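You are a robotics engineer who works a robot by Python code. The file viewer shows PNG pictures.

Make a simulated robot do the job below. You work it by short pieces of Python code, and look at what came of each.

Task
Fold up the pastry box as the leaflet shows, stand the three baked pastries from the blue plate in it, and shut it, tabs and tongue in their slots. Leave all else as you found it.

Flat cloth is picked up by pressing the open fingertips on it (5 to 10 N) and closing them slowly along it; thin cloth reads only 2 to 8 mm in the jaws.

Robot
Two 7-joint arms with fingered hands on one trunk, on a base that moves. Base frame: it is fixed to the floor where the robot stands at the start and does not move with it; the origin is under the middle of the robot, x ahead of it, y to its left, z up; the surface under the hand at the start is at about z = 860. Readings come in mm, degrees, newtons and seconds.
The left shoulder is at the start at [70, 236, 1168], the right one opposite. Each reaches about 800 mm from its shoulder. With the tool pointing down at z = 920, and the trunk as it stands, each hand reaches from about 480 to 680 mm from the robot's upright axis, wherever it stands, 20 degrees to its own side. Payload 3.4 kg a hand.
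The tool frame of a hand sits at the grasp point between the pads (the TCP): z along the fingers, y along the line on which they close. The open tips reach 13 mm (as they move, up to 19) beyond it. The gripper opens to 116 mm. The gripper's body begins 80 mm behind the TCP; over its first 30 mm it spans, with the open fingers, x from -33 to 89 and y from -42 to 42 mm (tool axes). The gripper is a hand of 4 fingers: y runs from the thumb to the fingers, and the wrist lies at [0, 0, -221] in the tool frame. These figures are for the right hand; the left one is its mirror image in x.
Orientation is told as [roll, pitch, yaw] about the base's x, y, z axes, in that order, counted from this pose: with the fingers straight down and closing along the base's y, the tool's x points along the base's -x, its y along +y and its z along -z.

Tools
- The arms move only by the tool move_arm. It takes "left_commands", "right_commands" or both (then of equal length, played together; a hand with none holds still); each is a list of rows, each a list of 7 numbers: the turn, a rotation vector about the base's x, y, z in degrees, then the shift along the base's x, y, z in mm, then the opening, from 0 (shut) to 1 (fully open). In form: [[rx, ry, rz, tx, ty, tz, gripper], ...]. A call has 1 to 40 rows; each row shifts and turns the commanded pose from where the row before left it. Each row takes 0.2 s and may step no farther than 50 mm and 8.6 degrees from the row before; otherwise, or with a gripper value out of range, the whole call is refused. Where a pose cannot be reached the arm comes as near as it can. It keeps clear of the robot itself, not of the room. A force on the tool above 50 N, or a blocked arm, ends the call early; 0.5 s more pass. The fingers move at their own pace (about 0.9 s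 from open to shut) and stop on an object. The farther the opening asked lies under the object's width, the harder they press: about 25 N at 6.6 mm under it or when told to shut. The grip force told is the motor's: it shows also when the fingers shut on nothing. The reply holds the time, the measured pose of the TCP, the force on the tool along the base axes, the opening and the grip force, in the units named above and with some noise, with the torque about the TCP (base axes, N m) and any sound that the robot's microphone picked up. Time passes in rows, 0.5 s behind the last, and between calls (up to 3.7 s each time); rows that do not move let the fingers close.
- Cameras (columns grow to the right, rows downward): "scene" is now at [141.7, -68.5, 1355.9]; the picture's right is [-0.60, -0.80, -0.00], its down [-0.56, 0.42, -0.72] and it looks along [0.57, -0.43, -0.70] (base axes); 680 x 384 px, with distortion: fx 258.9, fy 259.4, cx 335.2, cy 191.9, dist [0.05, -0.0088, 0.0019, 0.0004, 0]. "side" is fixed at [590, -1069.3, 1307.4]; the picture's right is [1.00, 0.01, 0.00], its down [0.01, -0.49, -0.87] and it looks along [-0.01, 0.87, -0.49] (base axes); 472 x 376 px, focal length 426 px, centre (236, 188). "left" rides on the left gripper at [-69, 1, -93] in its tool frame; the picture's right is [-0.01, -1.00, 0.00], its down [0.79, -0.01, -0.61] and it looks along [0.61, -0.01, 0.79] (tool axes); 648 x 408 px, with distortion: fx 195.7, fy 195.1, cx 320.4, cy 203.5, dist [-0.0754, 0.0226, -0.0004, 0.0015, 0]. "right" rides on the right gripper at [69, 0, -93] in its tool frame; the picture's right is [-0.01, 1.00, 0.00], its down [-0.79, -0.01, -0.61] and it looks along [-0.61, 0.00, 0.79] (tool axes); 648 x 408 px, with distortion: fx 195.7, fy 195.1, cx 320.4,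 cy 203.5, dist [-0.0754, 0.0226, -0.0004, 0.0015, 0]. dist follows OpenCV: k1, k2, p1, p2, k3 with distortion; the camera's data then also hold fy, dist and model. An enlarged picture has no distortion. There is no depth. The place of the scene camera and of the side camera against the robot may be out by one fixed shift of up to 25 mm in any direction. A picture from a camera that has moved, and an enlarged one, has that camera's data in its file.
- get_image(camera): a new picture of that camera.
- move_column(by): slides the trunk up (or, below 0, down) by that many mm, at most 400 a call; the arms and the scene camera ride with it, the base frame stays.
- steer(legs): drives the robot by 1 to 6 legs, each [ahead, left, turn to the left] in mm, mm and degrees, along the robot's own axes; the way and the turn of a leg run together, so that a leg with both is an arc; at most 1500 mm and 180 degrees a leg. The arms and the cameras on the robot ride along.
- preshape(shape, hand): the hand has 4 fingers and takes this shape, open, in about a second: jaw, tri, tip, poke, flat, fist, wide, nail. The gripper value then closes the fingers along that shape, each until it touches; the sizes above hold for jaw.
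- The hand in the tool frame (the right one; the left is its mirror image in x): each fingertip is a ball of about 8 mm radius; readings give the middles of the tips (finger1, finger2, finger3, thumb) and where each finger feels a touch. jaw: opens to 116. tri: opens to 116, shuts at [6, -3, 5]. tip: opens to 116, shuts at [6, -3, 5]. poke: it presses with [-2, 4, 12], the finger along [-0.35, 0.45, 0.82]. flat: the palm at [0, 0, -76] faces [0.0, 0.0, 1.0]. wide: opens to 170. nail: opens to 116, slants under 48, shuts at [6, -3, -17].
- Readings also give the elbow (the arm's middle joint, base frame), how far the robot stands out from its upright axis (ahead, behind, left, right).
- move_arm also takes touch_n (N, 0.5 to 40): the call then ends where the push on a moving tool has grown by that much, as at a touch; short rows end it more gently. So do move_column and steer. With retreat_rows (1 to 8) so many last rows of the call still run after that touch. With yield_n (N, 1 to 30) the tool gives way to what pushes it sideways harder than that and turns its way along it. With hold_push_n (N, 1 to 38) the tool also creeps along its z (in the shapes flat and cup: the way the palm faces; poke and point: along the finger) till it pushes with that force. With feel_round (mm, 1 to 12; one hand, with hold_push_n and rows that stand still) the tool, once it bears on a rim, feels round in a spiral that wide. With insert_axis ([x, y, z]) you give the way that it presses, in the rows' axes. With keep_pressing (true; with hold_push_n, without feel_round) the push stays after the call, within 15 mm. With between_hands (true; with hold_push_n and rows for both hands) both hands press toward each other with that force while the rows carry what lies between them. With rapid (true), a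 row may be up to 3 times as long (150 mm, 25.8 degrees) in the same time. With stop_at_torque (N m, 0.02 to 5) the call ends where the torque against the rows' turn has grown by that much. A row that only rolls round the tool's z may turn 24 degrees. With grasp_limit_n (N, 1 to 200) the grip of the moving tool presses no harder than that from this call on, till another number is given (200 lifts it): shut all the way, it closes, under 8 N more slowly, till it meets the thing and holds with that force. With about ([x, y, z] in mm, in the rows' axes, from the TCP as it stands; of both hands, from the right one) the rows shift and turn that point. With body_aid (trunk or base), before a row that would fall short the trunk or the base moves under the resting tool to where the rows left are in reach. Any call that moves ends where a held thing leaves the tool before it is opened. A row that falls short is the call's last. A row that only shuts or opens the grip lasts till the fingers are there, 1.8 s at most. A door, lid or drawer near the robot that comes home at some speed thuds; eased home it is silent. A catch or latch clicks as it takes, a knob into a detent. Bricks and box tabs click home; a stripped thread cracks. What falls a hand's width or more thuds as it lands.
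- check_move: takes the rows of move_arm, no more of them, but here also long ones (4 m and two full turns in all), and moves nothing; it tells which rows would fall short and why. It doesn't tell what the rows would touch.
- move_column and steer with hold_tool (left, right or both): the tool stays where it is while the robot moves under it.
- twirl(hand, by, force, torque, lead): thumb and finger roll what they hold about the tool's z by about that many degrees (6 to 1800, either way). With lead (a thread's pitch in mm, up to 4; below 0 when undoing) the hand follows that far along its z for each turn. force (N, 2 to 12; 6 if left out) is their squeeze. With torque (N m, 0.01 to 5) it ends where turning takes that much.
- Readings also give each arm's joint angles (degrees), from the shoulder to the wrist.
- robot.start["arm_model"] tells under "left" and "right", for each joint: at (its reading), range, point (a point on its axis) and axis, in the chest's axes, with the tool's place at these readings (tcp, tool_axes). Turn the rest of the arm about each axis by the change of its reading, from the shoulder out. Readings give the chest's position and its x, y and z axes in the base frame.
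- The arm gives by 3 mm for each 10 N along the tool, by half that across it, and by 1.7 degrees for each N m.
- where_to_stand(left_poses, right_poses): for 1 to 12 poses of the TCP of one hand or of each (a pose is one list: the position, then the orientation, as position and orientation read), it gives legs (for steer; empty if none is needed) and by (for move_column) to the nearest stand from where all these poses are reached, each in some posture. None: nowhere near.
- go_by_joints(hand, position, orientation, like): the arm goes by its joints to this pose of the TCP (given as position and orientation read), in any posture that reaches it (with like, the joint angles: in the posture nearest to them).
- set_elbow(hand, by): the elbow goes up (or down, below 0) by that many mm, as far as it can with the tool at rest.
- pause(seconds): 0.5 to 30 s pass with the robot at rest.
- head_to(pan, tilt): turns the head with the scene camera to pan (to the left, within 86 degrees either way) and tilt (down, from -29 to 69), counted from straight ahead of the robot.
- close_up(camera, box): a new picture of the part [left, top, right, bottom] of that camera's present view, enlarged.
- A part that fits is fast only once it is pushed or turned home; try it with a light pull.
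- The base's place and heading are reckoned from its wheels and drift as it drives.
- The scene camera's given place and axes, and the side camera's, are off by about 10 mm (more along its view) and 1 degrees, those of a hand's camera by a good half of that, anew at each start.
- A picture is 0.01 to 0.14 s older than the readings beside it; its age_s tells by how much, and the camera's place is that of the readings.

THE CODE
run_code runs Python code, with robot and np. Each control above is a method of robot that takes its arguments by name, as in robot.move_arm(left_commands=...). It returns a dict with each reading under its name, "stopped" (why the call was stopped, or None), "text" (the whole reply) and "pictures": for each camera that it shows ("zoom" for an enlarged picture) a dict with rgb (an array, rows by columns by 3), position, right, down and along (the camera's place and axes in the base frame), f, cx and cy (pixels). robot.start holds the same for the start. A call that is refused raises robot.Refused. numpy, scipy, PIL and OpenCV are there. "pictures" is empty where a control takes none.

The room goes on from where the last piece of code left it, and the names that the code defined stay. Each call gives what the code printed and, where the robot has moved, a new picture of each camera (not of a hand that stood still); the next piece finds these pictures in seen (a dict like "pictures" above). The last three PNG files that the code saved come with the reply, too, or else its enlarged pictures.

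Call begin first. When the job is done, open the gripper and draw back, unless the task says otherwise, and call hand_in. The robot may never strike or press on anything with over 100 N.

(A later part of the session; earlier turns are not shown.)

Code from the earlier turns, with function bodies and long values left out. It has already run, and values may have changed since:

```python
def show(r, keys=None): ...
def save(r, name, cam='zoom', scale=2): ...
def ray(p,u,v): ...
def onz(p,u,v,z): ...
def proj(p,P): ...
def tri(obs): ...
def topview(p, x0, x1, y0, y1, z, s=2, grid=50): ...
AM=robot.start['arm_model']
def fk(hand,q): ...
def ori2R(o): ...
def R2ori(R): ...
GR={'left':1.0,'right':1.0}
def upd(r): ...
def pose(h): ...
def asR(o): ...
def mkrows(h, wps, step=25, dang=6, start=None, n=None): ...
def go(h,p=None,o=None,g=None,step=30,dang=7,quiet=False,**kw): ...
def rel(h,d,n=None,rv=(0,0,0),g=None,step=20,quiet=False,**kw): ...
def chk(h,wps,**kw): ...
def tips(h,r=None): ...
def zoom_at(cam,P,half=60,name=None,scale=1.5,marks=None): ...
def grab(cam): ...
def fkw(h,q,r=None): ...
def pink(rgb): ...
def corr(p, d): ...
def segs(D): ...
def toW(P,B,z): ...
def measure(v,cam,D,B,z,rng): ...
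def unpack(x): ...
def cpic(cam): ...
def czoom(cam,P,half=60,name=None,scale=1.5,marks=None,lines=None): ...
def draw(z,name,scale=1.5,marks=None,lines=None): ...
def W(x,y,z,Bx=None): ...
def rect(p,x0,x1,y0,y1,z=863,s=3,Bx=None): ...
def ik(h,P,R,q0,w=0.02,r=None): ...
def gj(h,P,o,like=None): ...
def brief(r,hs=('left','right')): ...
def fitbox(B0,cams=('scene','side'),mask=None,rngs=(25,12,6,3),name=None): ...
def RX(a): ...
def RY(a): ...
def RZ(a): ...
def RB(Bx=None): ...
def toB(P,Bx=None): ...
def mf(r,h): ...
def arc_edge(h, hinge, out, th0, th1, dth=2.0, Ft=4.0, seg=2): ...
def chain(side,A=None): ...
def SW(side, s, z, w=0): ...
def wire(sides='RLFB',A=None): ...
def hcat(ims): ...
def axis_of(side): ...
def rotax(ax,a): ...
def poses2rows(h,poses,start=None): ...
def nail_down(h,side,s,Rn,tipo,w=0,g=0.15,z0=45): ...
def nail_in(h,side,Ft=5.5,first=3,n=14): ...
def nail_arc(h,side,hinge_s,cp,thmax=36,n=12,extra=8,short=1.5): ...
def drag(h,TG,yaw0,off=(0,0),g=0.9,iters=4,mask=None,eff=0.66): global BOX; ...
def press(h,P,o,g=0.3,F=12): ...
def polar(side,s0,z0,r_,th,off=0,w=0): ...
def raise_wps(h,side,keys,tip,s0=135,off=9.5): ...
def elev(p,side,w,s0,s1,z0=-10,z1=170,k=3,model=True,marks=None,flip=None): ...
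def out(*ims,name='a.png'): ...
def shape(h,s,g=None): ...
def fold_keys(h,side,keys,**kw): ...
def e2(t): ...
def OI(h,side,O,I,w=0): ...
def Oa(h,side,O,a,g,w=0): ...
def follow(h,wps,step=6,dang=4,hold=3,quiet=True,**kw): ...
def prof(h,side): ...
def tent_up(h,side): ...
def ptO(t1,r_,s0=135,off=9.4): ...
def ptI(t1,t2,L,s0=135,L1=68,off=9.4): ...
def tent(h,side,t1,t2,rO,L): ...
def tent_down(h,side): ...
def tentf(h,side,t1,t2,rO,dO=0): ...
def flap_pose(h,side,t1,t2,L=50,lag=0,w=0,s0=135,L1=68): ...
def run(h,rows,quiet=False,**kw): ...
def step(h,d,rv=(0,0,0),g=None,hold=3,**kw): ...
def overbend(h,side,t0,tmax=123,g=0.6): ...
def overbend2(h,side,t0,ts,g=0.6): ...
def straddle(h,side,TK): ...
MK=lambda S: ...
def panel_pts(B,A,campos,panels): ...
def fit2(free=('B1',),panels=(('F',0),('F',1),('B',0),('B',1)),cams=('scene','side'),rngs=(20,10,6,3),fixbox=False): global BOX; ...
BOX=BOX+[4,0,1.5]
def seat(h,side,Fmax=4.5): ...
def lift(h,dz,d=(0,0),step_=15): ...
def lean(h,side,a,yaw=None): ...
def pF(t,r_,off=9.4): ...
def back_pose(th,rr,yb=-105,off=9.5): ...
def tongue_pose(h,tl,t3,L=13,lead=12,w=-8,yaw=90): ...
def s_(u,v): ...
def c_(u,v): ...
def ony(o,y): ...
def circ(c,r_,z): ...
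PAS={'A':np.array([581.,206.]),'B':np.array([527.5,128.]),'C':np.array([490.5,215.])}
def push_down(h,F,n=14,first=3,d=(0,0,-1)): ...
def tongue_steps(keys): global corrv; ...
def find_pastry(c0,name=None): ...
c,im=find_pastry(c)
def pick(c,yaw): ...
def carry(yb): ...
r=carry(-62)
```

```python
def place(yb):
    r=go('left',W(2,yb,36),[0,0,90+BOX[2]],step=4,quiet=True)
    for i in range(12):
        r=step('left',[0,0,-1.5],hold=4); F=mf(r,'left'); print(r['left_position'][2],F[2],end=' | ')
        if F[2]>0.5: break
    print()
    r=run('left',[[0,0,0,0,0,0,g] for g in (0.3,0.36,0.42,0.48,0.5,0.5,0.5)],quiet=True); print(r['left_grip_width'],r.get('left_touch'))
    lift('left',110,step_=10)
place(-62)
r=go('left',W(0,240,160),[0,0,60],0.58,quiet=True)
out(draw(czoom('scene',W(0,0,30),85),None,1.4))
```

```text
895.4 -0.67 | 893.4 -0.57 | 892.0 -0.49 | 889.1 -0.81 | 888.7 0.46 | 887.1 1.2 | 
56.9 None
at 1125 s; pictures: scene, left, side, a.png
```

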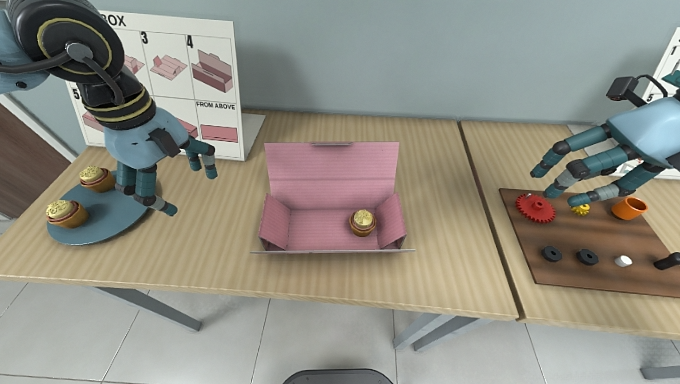

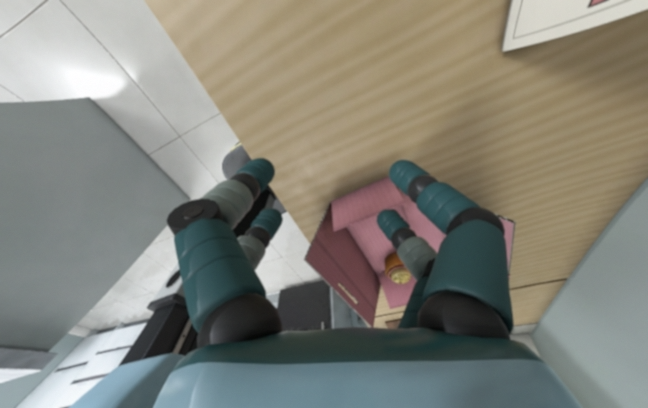

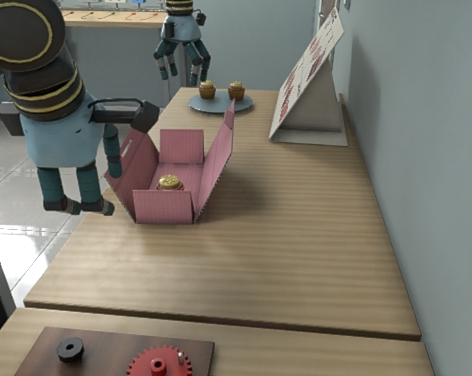

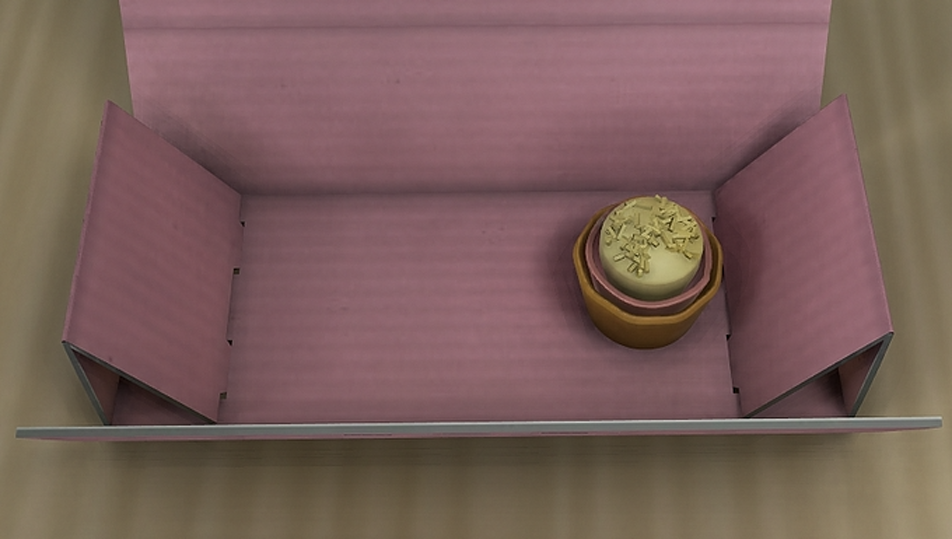

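```python
def pick(c,yaw):
    go('left',[c[0],c[1],935],[0,0,yaw],0.52,step=10,quiet=True)
    r=go('left',[c[0],c[1],898],[0,0,yaw],0.52,step=6,touch_n=2.5,quiet=True)
    if r['stopped']: return r
    r=run('left',[[0,0,0,0,0,0,0.0]]*10,grasp_limit_n=2.5)
    r=rel('left',[0,0,10],n=4,quiet=True)
    r=run('left',[[0,0,0,0,0,0,0.0]]*6)
    return r
r=upd(robot.head_to(pan=30,tilt=48))
c=PAS['C']
r=go('left',[c[0],c[1],1020],[0,0,60],0.58,quiet=True)
r=go('left',[c[0],c[1],960],[0,0,60],0.58); r=upd(robot.pause(seconds=.5))
c,im=find_pastry(c)
r=pick(c,60)
out(im,draw(czoom('left',pose('left')[0],120),None,1.0))
```

```text
L p [491.1, 212.9, 959.8] o [0.0, 0.0, 60.2] F [-0.7, 0.5, 0.3] w 65.0 gf 0.0 q [115, 78, -121, 78, -84, 85, -32]
pastry [492.5 216.5] 0.969
L p [492.3, 216.6, 898.3] o [0.0, 0.0, 60.2] F [0.0, -0.3, 0.0] w 31.6 gf 2.5 q [106, 76, -122, 76, -82, 75, -33]
   left_mean force: [0.08, -0.07, -0.01]
   left_touch: [[-13.8, 17.9, 3.3], [15.7, 19.1, 3.0], [13.5, -18.9, 3.2], [-13.8, -18.1, 3.6]]
   right_mean force: [0.0, 0.0, -0.05]
L p [493.0, 216.2, 908.6] o [0.0, 0.0, 60.2] F [1.0, -0.5, -0.6] w 32.0 gf 2.6 q [107, 77, -122, 76, -82, 77, -33]
   left_mean force: [0.18, 0.2, -0.51]
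   left_touch: [[-13.3, 17.6, 3.2], [15.8, 19.4, 2.9], [13.5, -19.3, 2.8], [-14.7, -18.2, 3.2]]
   right_mean force: [0.37, 0.21, 0.09]
at 1141 s; pictures: scene, left, side, a.png
```

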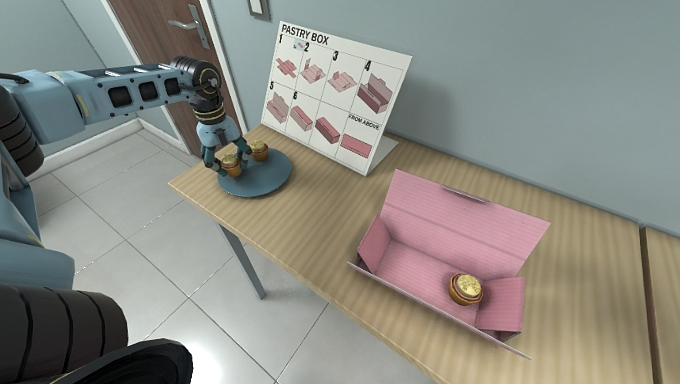

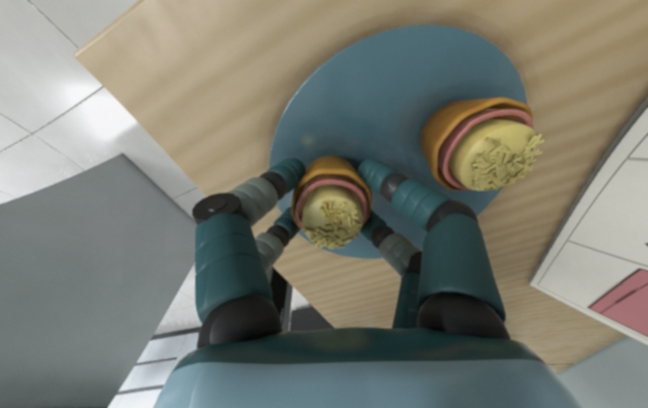

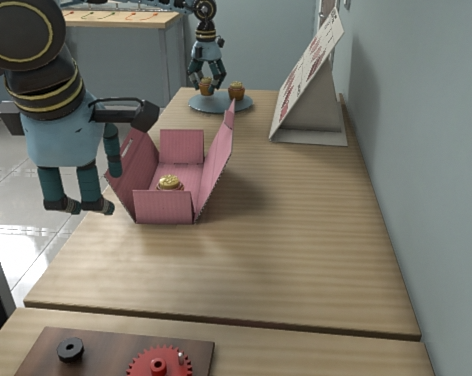

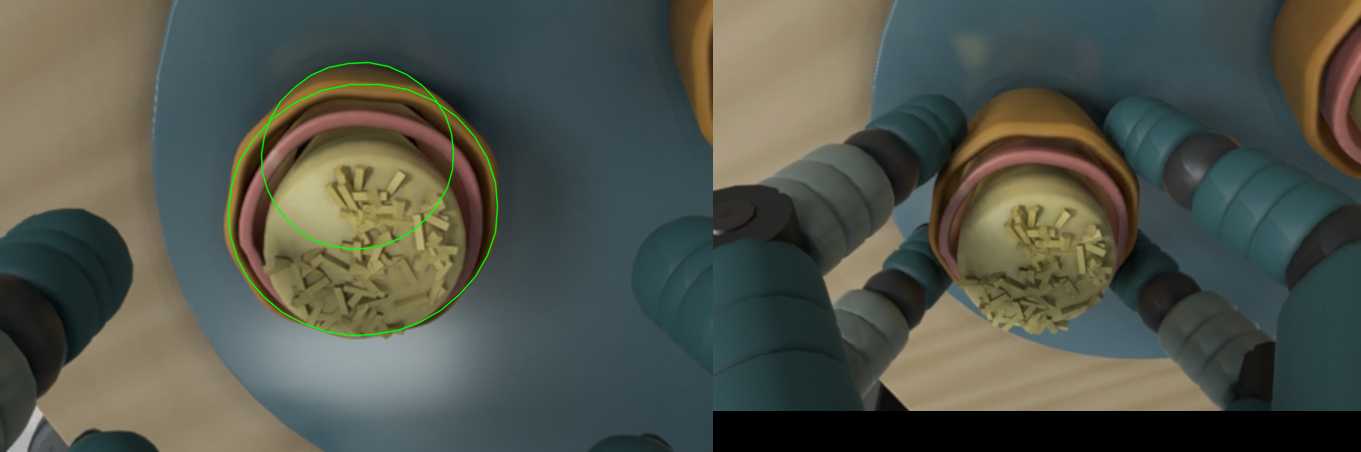

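```python
import inspect
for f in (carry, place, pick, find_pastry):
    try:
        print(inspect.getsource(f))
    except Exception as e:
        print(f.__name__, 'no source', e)
r=rel('left',[0,0,90],n=12)
print(pose('left'))
r=robot.head_to(0,53); upd(r)
print(r['text'][:1500])
```

```text
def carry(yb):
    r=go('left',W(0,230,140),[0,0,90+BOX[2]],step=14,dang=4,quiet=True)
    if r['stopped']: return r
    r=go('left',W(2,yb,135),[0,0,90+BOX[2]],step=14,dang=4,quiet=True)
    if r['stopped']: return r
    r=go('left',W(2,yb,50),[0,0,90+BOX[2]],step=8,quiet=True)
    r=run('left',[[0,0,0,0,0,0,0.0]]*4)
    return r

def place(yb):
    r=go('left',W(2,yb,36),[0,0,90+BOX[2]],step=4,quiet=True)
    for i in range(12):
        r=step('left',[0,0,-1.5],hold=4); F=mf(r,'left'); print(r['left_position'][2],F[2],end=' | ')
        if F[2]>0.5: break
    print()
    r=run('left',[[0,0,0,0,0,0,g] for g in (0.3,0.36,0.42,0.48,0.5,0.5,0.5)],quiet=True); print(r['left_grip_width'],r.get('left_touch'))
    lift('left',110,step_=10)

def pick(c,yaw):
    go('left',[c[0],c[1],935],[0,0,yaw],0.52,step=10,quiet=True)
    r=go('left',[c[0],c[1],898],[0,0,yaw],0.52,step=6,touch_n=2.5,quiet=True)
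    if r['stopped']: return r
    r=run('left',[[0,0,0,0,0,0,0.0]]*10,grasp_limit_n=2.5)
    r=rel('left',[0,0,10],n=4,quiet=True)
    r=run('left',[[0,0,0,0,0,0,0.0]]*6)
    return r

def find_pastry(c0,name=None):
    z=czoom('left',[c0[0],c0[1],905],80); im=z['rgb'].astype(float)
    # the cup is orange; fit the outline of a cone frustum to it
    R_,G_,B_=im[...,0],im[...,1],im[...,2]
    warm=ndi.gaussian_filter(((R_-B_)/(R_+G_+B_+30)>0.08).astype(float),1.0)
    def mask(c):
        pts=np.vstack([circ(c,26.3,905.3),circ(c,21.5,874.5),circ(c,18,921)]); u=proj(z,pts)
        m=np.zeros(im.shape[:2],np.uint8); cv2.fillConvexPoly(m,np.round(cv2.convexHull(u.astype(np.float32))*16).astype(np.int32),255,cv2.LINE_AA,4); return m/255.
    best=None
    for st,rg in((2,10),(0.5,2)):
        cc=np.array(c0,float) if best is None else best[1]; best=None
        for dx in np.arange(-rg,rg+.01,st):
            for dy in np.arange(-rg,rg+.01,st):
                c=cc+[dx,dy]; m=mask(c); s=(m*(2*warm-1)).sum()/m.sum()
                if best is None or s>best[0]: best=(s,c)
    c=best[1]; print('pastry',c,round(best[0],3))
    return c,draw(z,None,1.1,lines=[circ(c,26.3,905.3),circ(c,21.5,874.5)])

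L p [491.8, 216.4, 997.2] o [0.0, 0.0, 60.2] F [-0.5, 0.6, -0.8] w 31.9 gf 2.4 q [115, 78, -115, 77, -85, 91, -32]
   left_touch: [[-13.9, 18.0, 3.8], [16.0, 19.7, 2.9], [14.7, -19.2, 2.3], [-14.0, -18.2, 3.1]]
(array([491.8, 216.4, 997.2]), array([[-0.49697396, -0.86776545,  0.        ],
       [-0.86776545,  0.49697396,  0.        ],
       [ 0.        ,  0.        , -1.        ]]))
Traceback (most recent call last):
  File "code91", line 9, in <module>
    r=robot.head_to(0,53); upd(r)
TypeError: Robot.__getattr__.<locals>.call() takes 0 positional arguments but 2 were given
at 1144 s; pictures: scene, left, side
```

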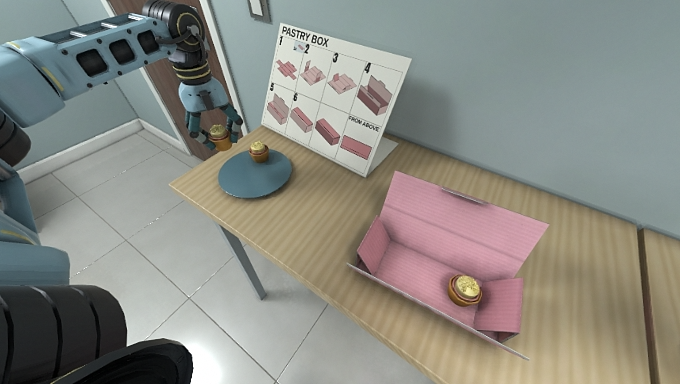

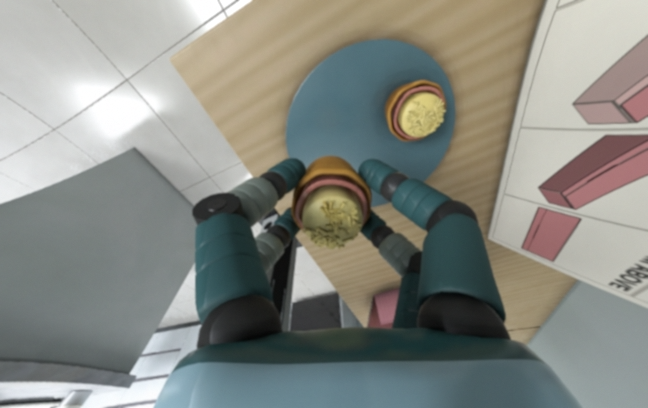

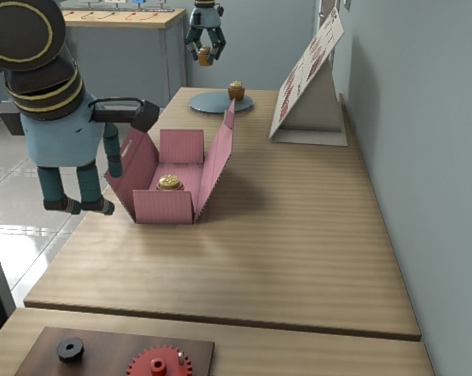

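```python
r=robot.head_to(pan=0,tilt=53); upd(r)
r=carry(0); print(r['stopped'], r['left_position'], r['left_grip_width'])
z1=czoom('scene',W(0,0,40),190); z2=czoom('side',W(0,0,40),130)
out(draw(z1,None,1.0,lines=wire('FB')),draw(z2,None,1.0))
```

```text
L p [463.7, -315.8, 909.8] o [-0.1, -0.3, 89.8] F [0.0, -0.8, -0.6] w 31.5 gf 2.5 q [104, 15, -114, 98, -79, 68, 78]
   left_mean force: [0.02, -0.1, -0.21]
   left_touch: [[-14.2, 17.4, 3.1], [15.5, 17.9, 3.0], [14.5, -19.1, 2.3], [-13.7, -17.8, 3.2]]
   right_mean force: [0.15, -0.13, -0.27]
None [463.7, -315.8, 909.8] 31.5
at 1159 s; pictures: scene, left, side, a.png
```

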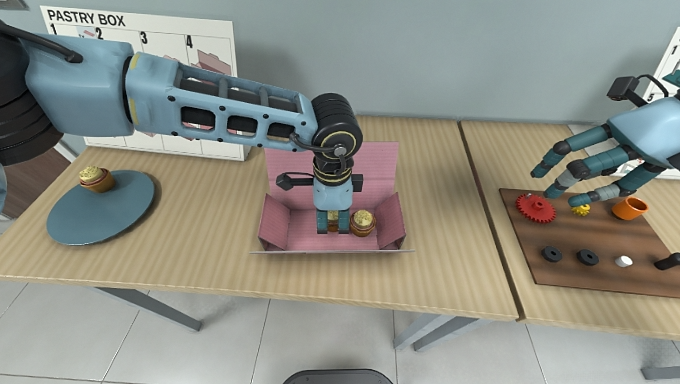

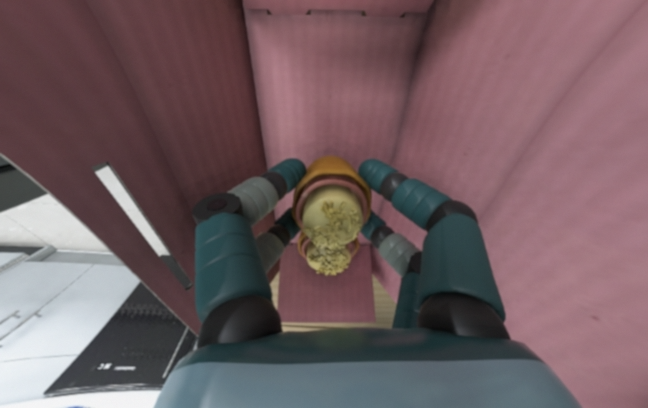

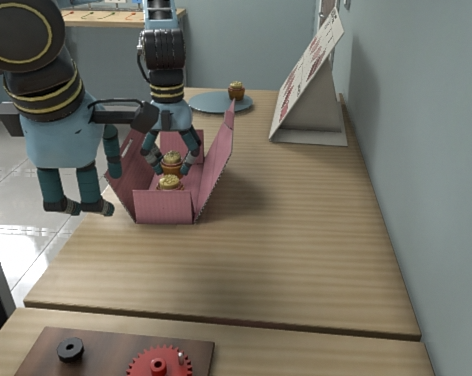

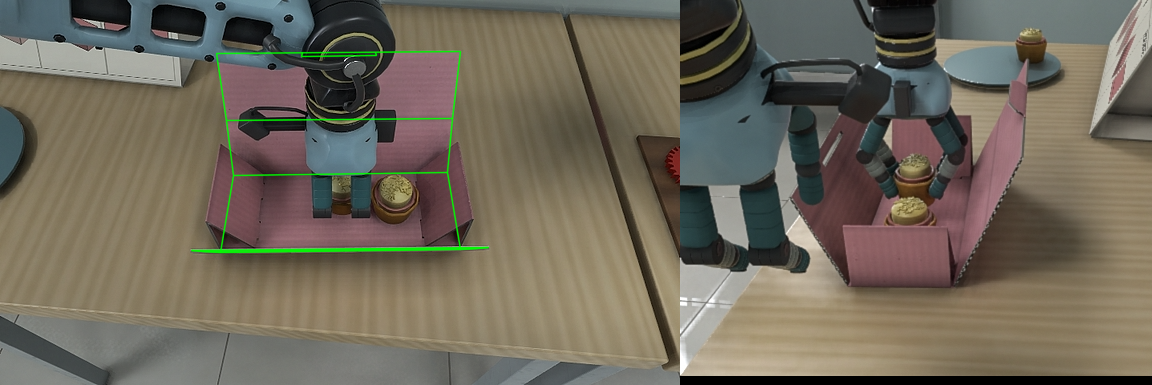

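```python
place(0)
print(pose('left')[0])
print(chk('left',[(W(0,230,150),ori2R([0,0,90]),0.58),(np.array([PAS['A'][0],PAS['A'][1],1020.]),ori2R([0,0,60]),0.58),(np.array([PAS['A'][0],PAS['A'][1],898.]),ori2R([0,0,60]),0.58)]))
z1=czoom('scene',W(0,0,40),190); z2=czoom('side',W(0,0,40),130)
out(draw(z1,None,1.0,lines=wire('FB')),draw(z2,None,1.0))
```

```text
895.3 -1.04 | 893.7 -0.43 | 893.6 -0.47 | 891.5 -1.05 | 889.8 -0.47 | 888.9 0.16 | 886.9 1.92 | 
57.6 None
[ 463.5 -314.1  997.3]
every row is in reach
every row is in reach
left fingertips at the last pose, as now bent (base frame): [[558.0, 241.0, 892.0], [540.0, 207.0, 893.0], [603.0, 171.0, 892.0], [622.0, 204.0, 892.0]]
at 1173 s; pictures: scene, left, side, a.png
```

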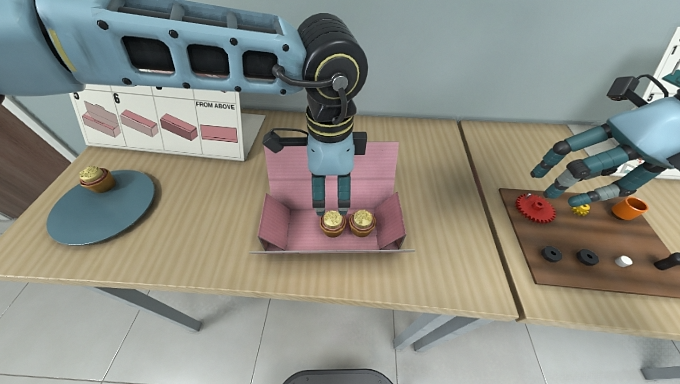

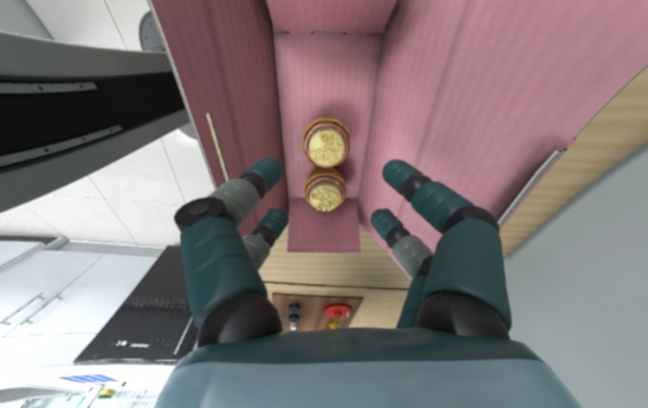

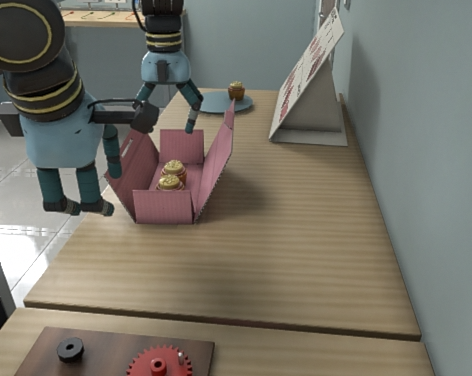

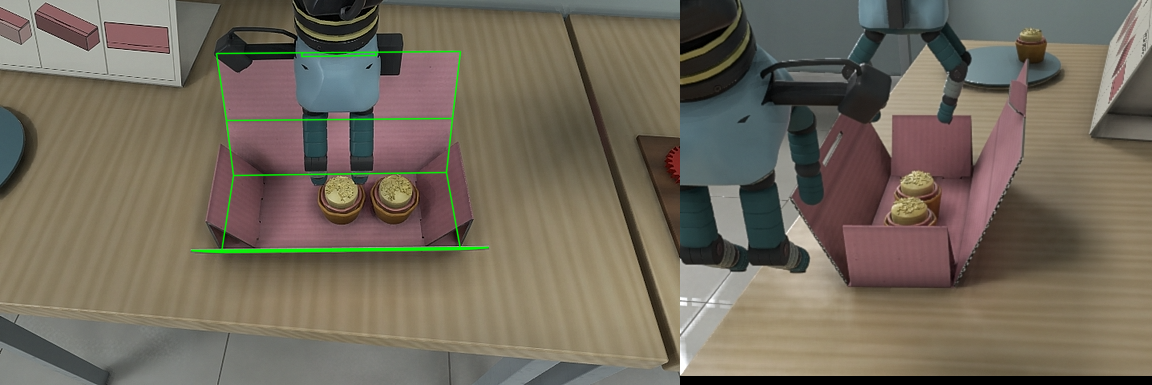

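```python
r=go('left',W(0,-0,165),[0,0,90],0.5,step=15,quiet=True)
r=go('left',W(0,260,165),[0,0,80],0.5,step=25,quiet=True); print(r['stopped'])
a=PAS['A']
r=go('left',[a[0]-20,a[1],1020],[0,0,60],0.58,step=25,quiet=True); print(r['stopped'])
r=go('left',[a[0],a[1],965],[0,0,60],0.58,step=10,touch_n=4)
r=robot.head_to(pan=30,tilt=48); upd(r)
c,im=find_pastry(PAS['A'])
z2=czoom('side',[a[0],a[1],960],160)
out(im,draw(z2,None,1.0))
```

```text
None
None
L p [581.6, 205.1, 965.5] o [-0.1, 0.0, 60.2] F [0.0, -0.1, 0.3] w 66.3 gf 0.0 q [102, 55, -115, 46, -74, 84, -41]
pastry [581.5 205. ] 0.966
at 1184 s; pictures: scene, left, side, a.png
```

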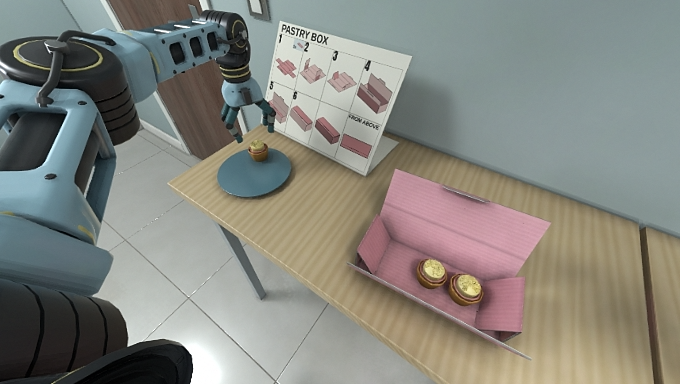

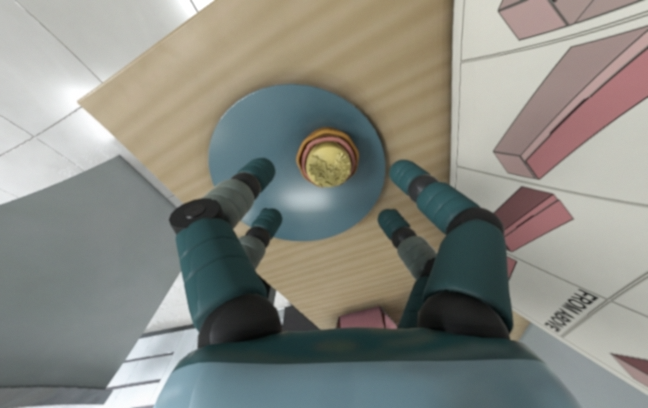

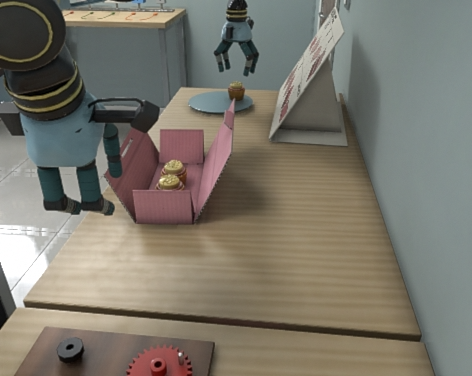

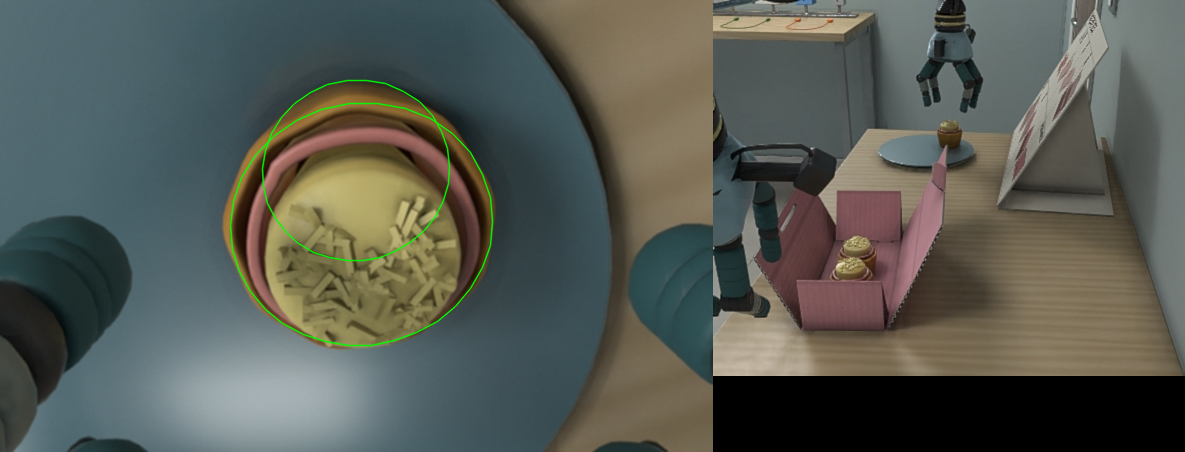

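```python
r=pick(c+np.array([-0.5,0.3]),60); print(r['stopped'])
z2=czoom('side',[a[0],a[1],920],100)
out(draw(z2,None,1.0))
```

```text
L p [581.9, 204.7, 897.0] o [0.5, 0.0, 60.2] F [-0.3, -0.3, 0.0] w 33.5 gf 2.6 q [93, 53, -114, 43, -73, 77, -42]
   left_mean force: [-0.03, -0.03, 0.08]
   left_touch: [[-15.0, 17.7, 2.7], [13.7, 17.8, 2.9], [15.6, -19.1, 2.9], [-14.2, -17.9, 3.5]]
   right_mean force: [0.05, -0.04, 0.01]
L p [581.8, 204.2, 907.9] o [0.5, 0.0, 60.2] F [0.1, 0.8, -1.1] w 33.3 gf 2.3 q [94, 54, -114, 45, -74, 78, -41]
   left_mean force: [0.09, -0.11, -0.72]
   left_touch: [[-14.7, 17.9, 2.9], [13.4, 18.4, 3.2], [16.1, -17.7, 3.5], [-13.8, -17.8, 2.9]]
   right_mean force: [-0.18, -0.08, 0.14]
None
at 1193 s; pictures: scene, left, side, a.png
```

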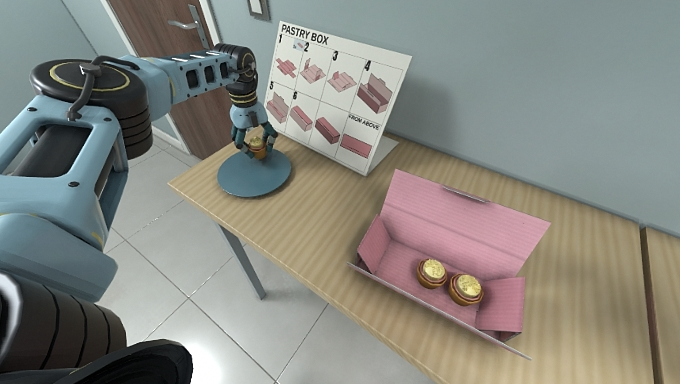

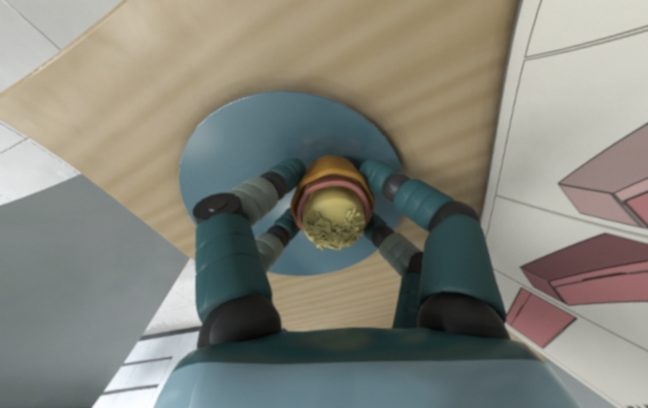

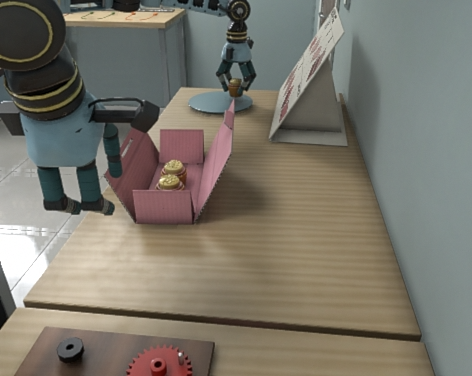

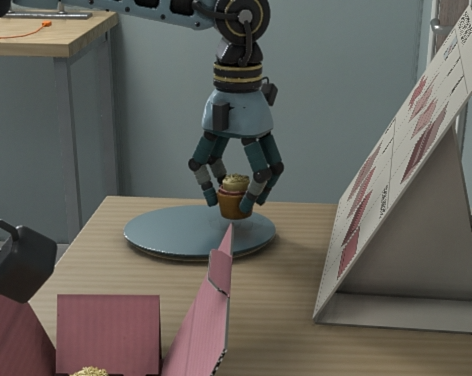

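```python
r=rel('left',[-10,0,92],n=12); print(r['stopped'])
r=robot.head_to(pan=0,tilt=53); upd(r)
r=carry(62); print(r['stopped'], r['left_position'], r['left_grip_width'])
z1=czoom('scene',W(0,0,40),190); z2=czoom('side',W(0,0,40),130)
out(draw(z1,None,1.0,lines=wire('FB')),draw(z2,None,1.0))
```

```text
L p [571.9, 205.7, 999.6] o [0.5, -0.1, 60.2] F [-0.1, 0.3, -0.8] w 33.4 gf 2.4 q [108, 57, -116, 51, -76, 88, -39]
   left_touch: [[-15.9, 17.8, 2.7], [14.5, 19.0, 2.5], [15.9, -17.6, 3.2], [-14.2, -18.7, 3.3]]
None
L p [462.7, -250.3, 908.9] o [0.1, 0.2, 90.0] F [-1.1, 0.6, -0.6] w 33.1 gf 2.6 q [103, 28, -114, 107, -84, 69, 75]
   left_mean force: [-0.03, -0.19, -0.62]
   left_touch: [[-14.4, 17.8, 3.0], [14.2, 19.3, 3.7], [16.5, -18.2, 3.2], [-14.0, -18.3, 3.6]]
   right_mean force: [-0.25, -0.02, 0.11]
None [462.7, -250.3, 908.9] 33.1
at 1210 s; pictures: scene, left, side, a.png
```

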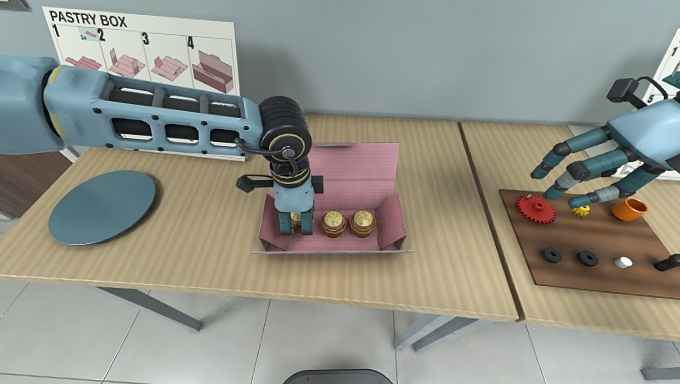

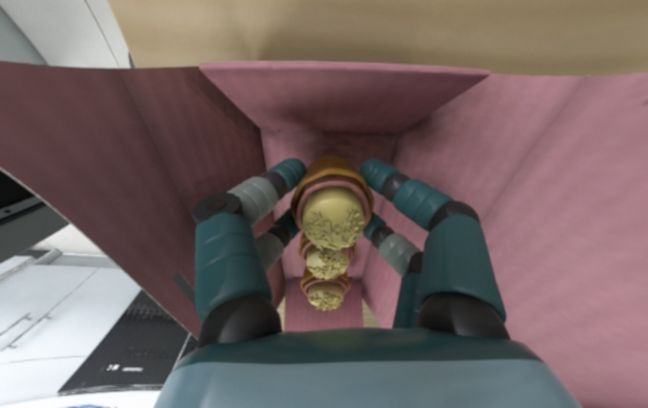

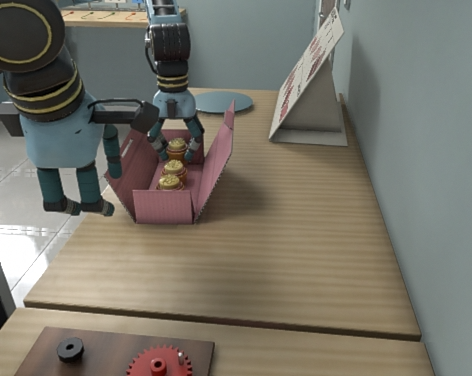

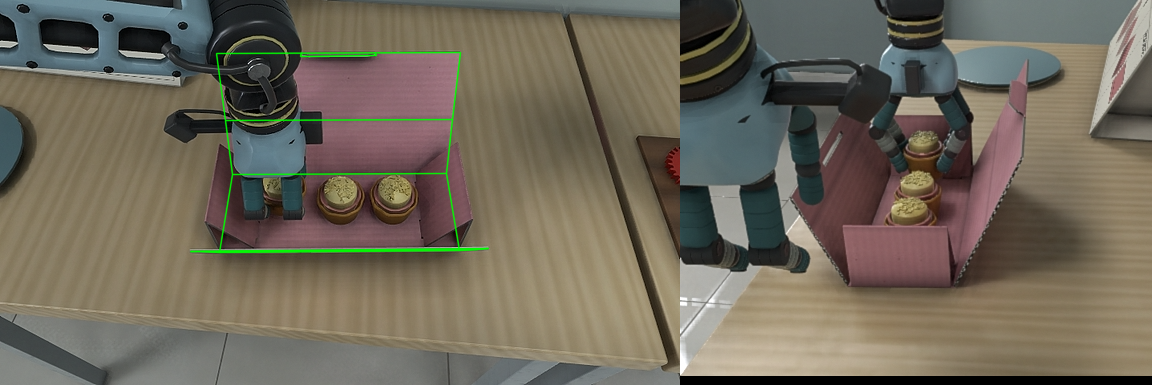

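```python
place(61)
print(pose('left')[0])
r=go('left',W(0,61,175),[0,0,90],0.5,step=15,quiet=True)
z3=czoom('left',W(0,0,30),190)
r=go('left',W(-20,280,190),[0,0,90],0.3,step=25,quiet=True)
z1=czoom('scene',W(0,0,40),190); z2=czoom('side',W(0,0,40),130)
out(draw(z1,None,1.0),draw(z2,None,1.0),draw(z3,None,1.0))
```

```text
893.7 -0.42 | 891.9 -0.64 | 890.9 -0.8 | 889.8 -0.74 | 887.9 -0.5 | 885.9 1.0 | 
57.2 None
[ 464.3 -254.1  996.8]
at 1226 s; pictures: scene, left, side, a.png
```

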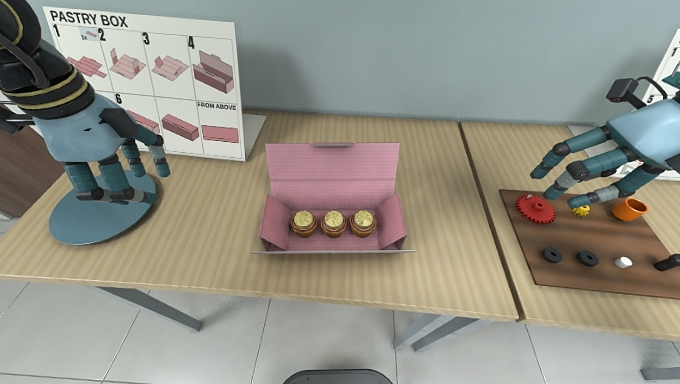

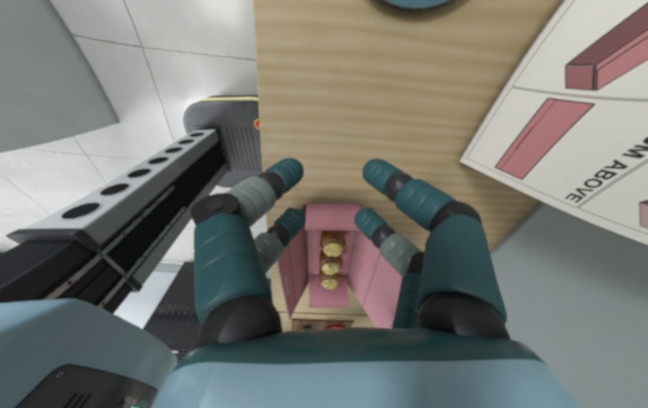

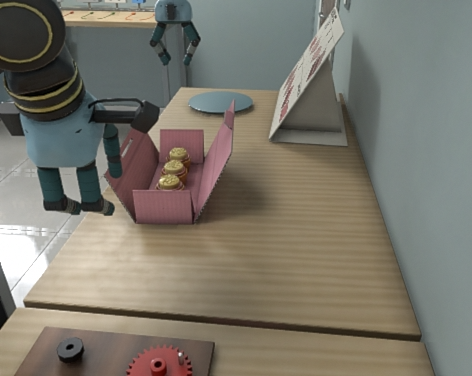

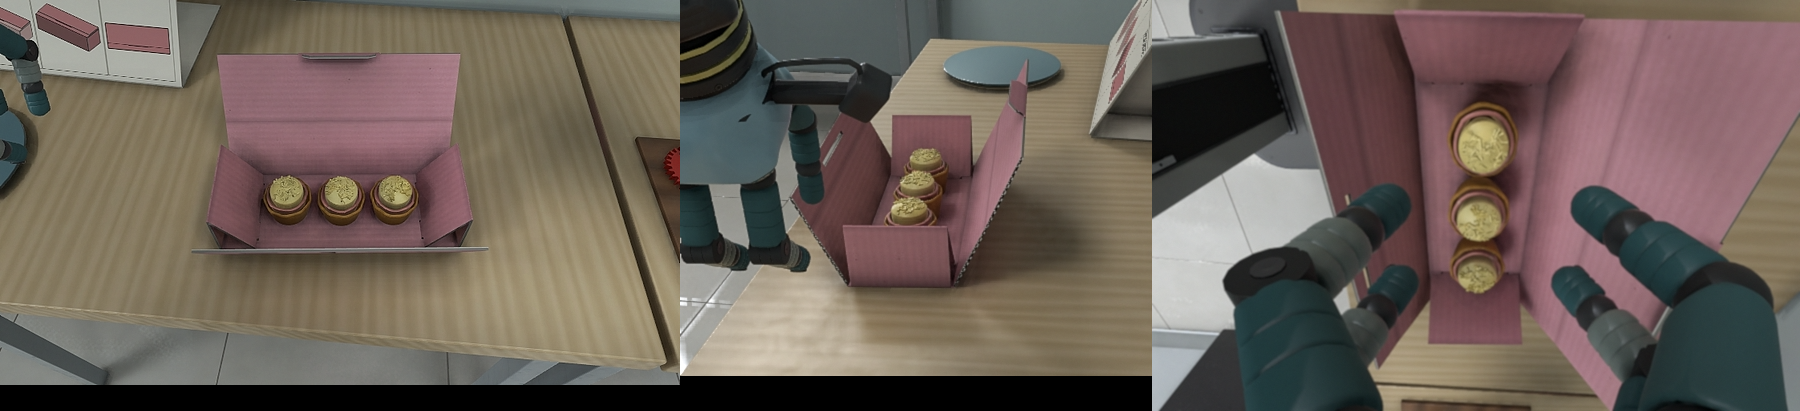

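```python
z=robot.close_up(camera='scene',box=[120,30,250,160])['pictures']['zoom']
from PIL import Image
Image.fromarray(z['rgb']).resize((z['rgb'].shape[1]*2,z['rgb'].shape[0]*2),Image.LANCZOS).save('a.png')
```

```text
at 1226 s; pictures: a.png
```

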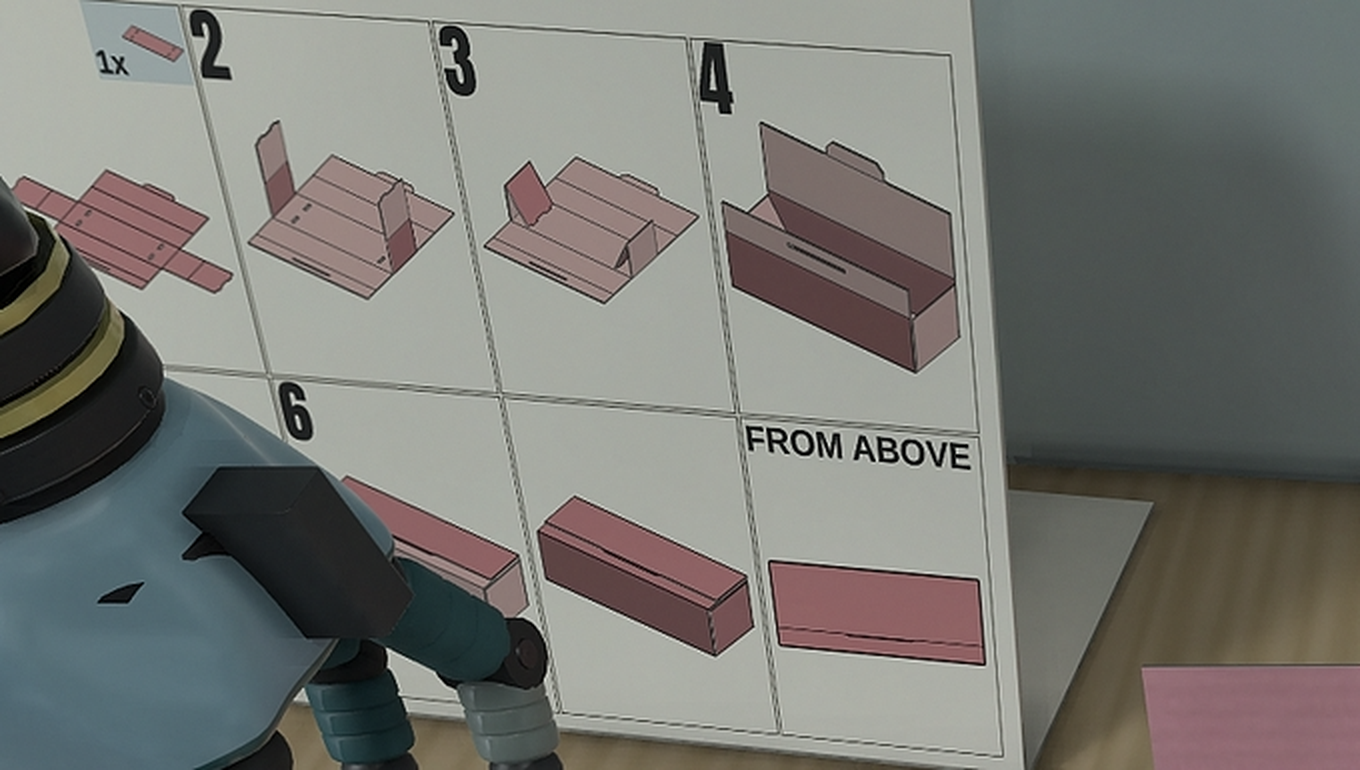

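```python
print(AM['left']['range'])
TAU=20
Rc=lean('left','L',90-TAU,yaw=-90)
print(Rc.round(2), R2ori(Rc))
t=chk('left',[(W(0,280,190),ori2R([0,0,0]),0.3),(W(0,260,170),lean('left','L',30,yaw=-60),0.3),(W(0,220,120),Rc,0.3),(W(0,180,40),Rc,0.3),(W(0,115,36),Rc,0.3)]); print(t)
t=chk('right',[(W(-30,-200,200),ori2R([0,0,135]),0.2),(W(-85,50,170),lean('right','F',18),0.2),(W(-85,50,95),lean('right','F',18),0.2),(W(-5,50,90),lean('right','F',18),0.2)]); print(t)
t=chk('right',[(W(-30,-200,220),ori2R([0,0,180]),0.2),(W(100,40,200),ori2R([0,0,180]),0.3),(W(100,40,140),ori2R([0,0,180]),0.3),(W(10,40,90),ori2R([0,0,180]),0.3),(W(90,40,80),ori2R([0,0,180]),0.3)]); print(t)
```

```text
[[-66.0, 170.0], [-23.0, 147.0], [-147.0, 147.0], [2.0, 144.0], [-164.0, 164.0], [-115.0, 115.0], [-172.0, 172.0]]
[[-0.    1.    0.  ]
 [ 0.34  0.   -0.94]
 [-0.94 -0.   -0.34]] [ -0.         -70.         -89.98747635]
every row is in reach
every row is in reach
left fingertips at the last pose, as now bent (base frame): [[488.0, -209.0, 912.0], [488.0, -196.0, 876.0], [438.0, -197.0, 876.0], [438.0, -210.0, 911.0]]
every row is in reach
every row is in reach
right fingertips at the last pose, as now bent (base frame): [[433.0, -284.0, 937.0], [434.0, -246.0, 937.0], [482.0, -246.0, 953.0], [482.0, -284.0, 953.0]]
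every row is in reach
every row is in reach
right fingertips at the last pose, as now bent (base frame): [[571.0, -300.0, 935.0], [533.0, -300.0, 935.0], [533.0, -250.0, 935.0], [571.0, -249.0, 935.0]]
at 1226 s; pictures: scene, side
```

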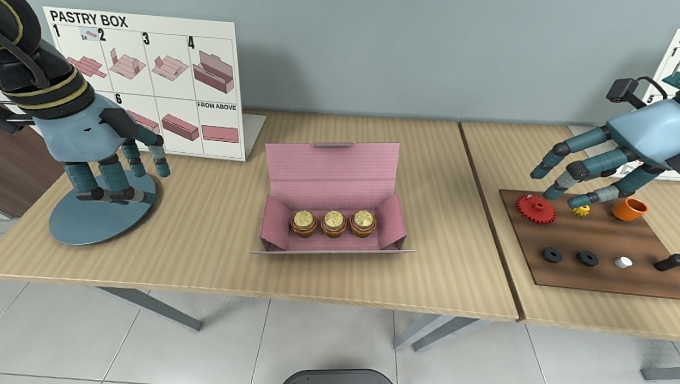

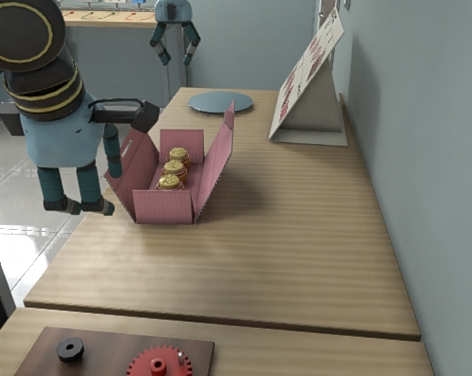

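```python
r=follow('left',[(W(-20,270,190),ori2R([0,0,0]),0.3),(W(-10,250,170),lean('left','L',30,yaw=-60),0.3),(W(0,220,120),Rc,0.3)],step=20,dang=7,quiet=False,grasp_limit_n=200)
shape('left','wide'); r=run('left',[[0,0,0,0,0,0,1.0]]*4)
print(r['left_fingertips'],r['left_elbow'])
z1=czoom('scene',W(0,180,60),150); z2=czoom('side',W(0,150,60),110)
out(draw(z1,None,1.0),draw(z2,None,1.0))
```

```text
L p [464.0, -95.0, 979.4] o [0.4, -70.1, -89.9] F [-0.5, -0.2, 0.1] w 34.7 gf 0.1 q [7, 59, -8, 97, -52, 81, -172]
   left_mean force: [-0.25, 0.26, 0.25]
   right_mean force: [-0.07, 0.02, 0.22]
L p [463.9, -95.1, 979.4] o [0.4, -70.1, -89.9] F [0.3, 0.2, 0.4] w 169.8 gf 0.1 q [7, 59, -8, 97, -52, 81, -172]
   left_mean force: [-0.04, -0.09, -0.03]
   right_mean force: [-0.27, -0.22, -0.04]
[[-19.7, 95.1, -14.1], [18.9, 94.3, -13.5], [18.9, -93.9, -13.2], [-19.1, -94.1, -13.1]] [155.1, 142.9, 1049.4]
at 1237 s; pictures: scene, left, side, a.png
```

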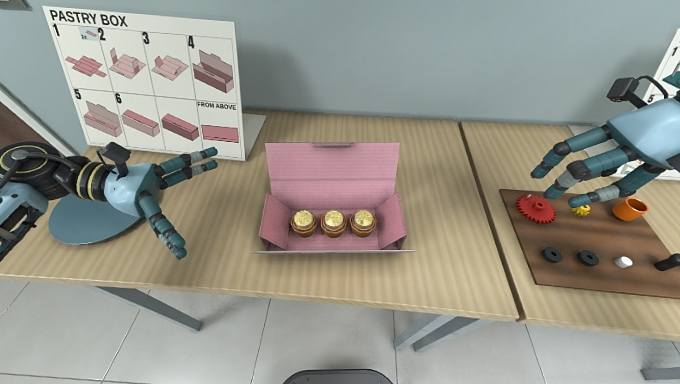

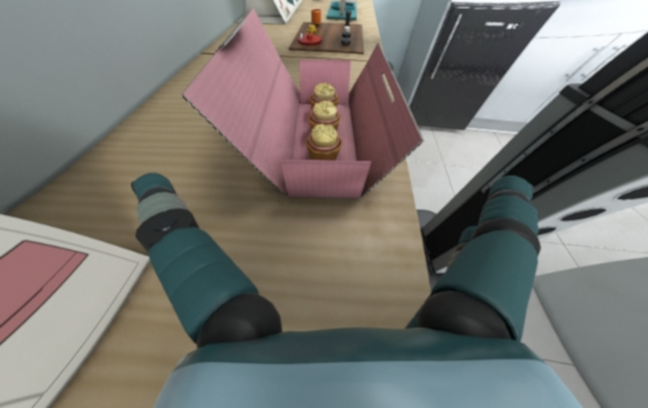

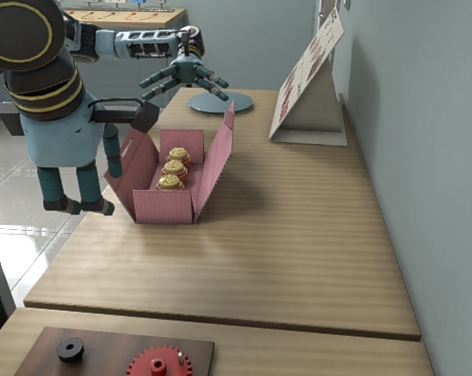

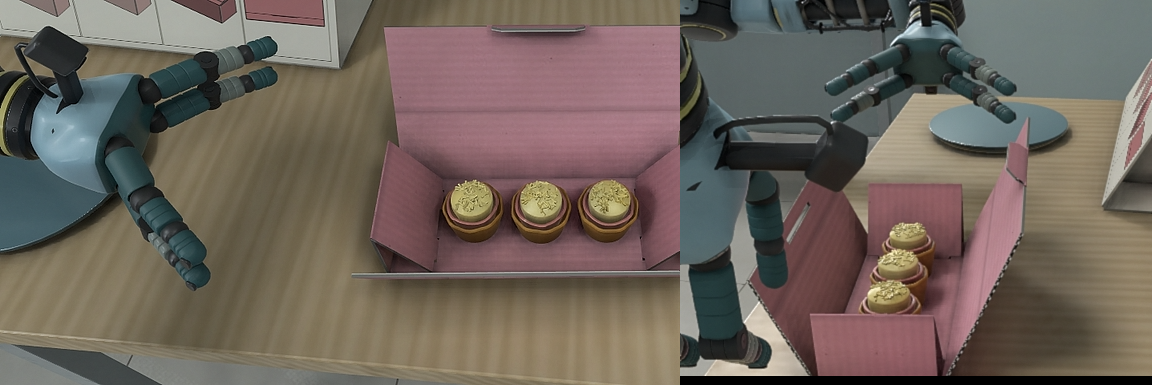

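```python
WT=[]; ims=[]
for g in (1.0,0.92,0.85,0.78,0.7,0.63,0.58):
    r=run('left',[[0,0,0,0,0,0,g]]*4,quiet=True); T=np.array(r['left_fingertips'])
    WT.append((g,r['left_grip_width'],np.abs(T[:,1]).mean().round(1),T[:,2].mean().round(1)))
    if g in(0.92,0.85,0.7,0.63):
        z=czoom('scene',pose('left')[0]+[0,30,10],75); ims.append(draw(z,None,0.7))
print(WT)
r=run('left',[[0,0,0,0,0,0,1.0]]*4,quiet=True)
out(*ims)
```

```text
[(1.0, 169.8, np.float64(94.4), np.float64(-13.5)), (0.92, 155.1, np.float64(85.6), np.float64(-7.6)), (0.85, 145.2, np.float64(79.8), np.float64(-4.3)), (0.78, 131.8, np.float64(75.0), np.float64(-0.2)), (0.7, 117.1, np.float64(67.2), np.float64(4.0)), (0.63, 106.7, np.float64(61.6), np.float64(4.9)), (0.58, 98.6, np.float64(57.0), np.float64(5.0))]
at 1248 s; pictures: scene, side, a.png
```

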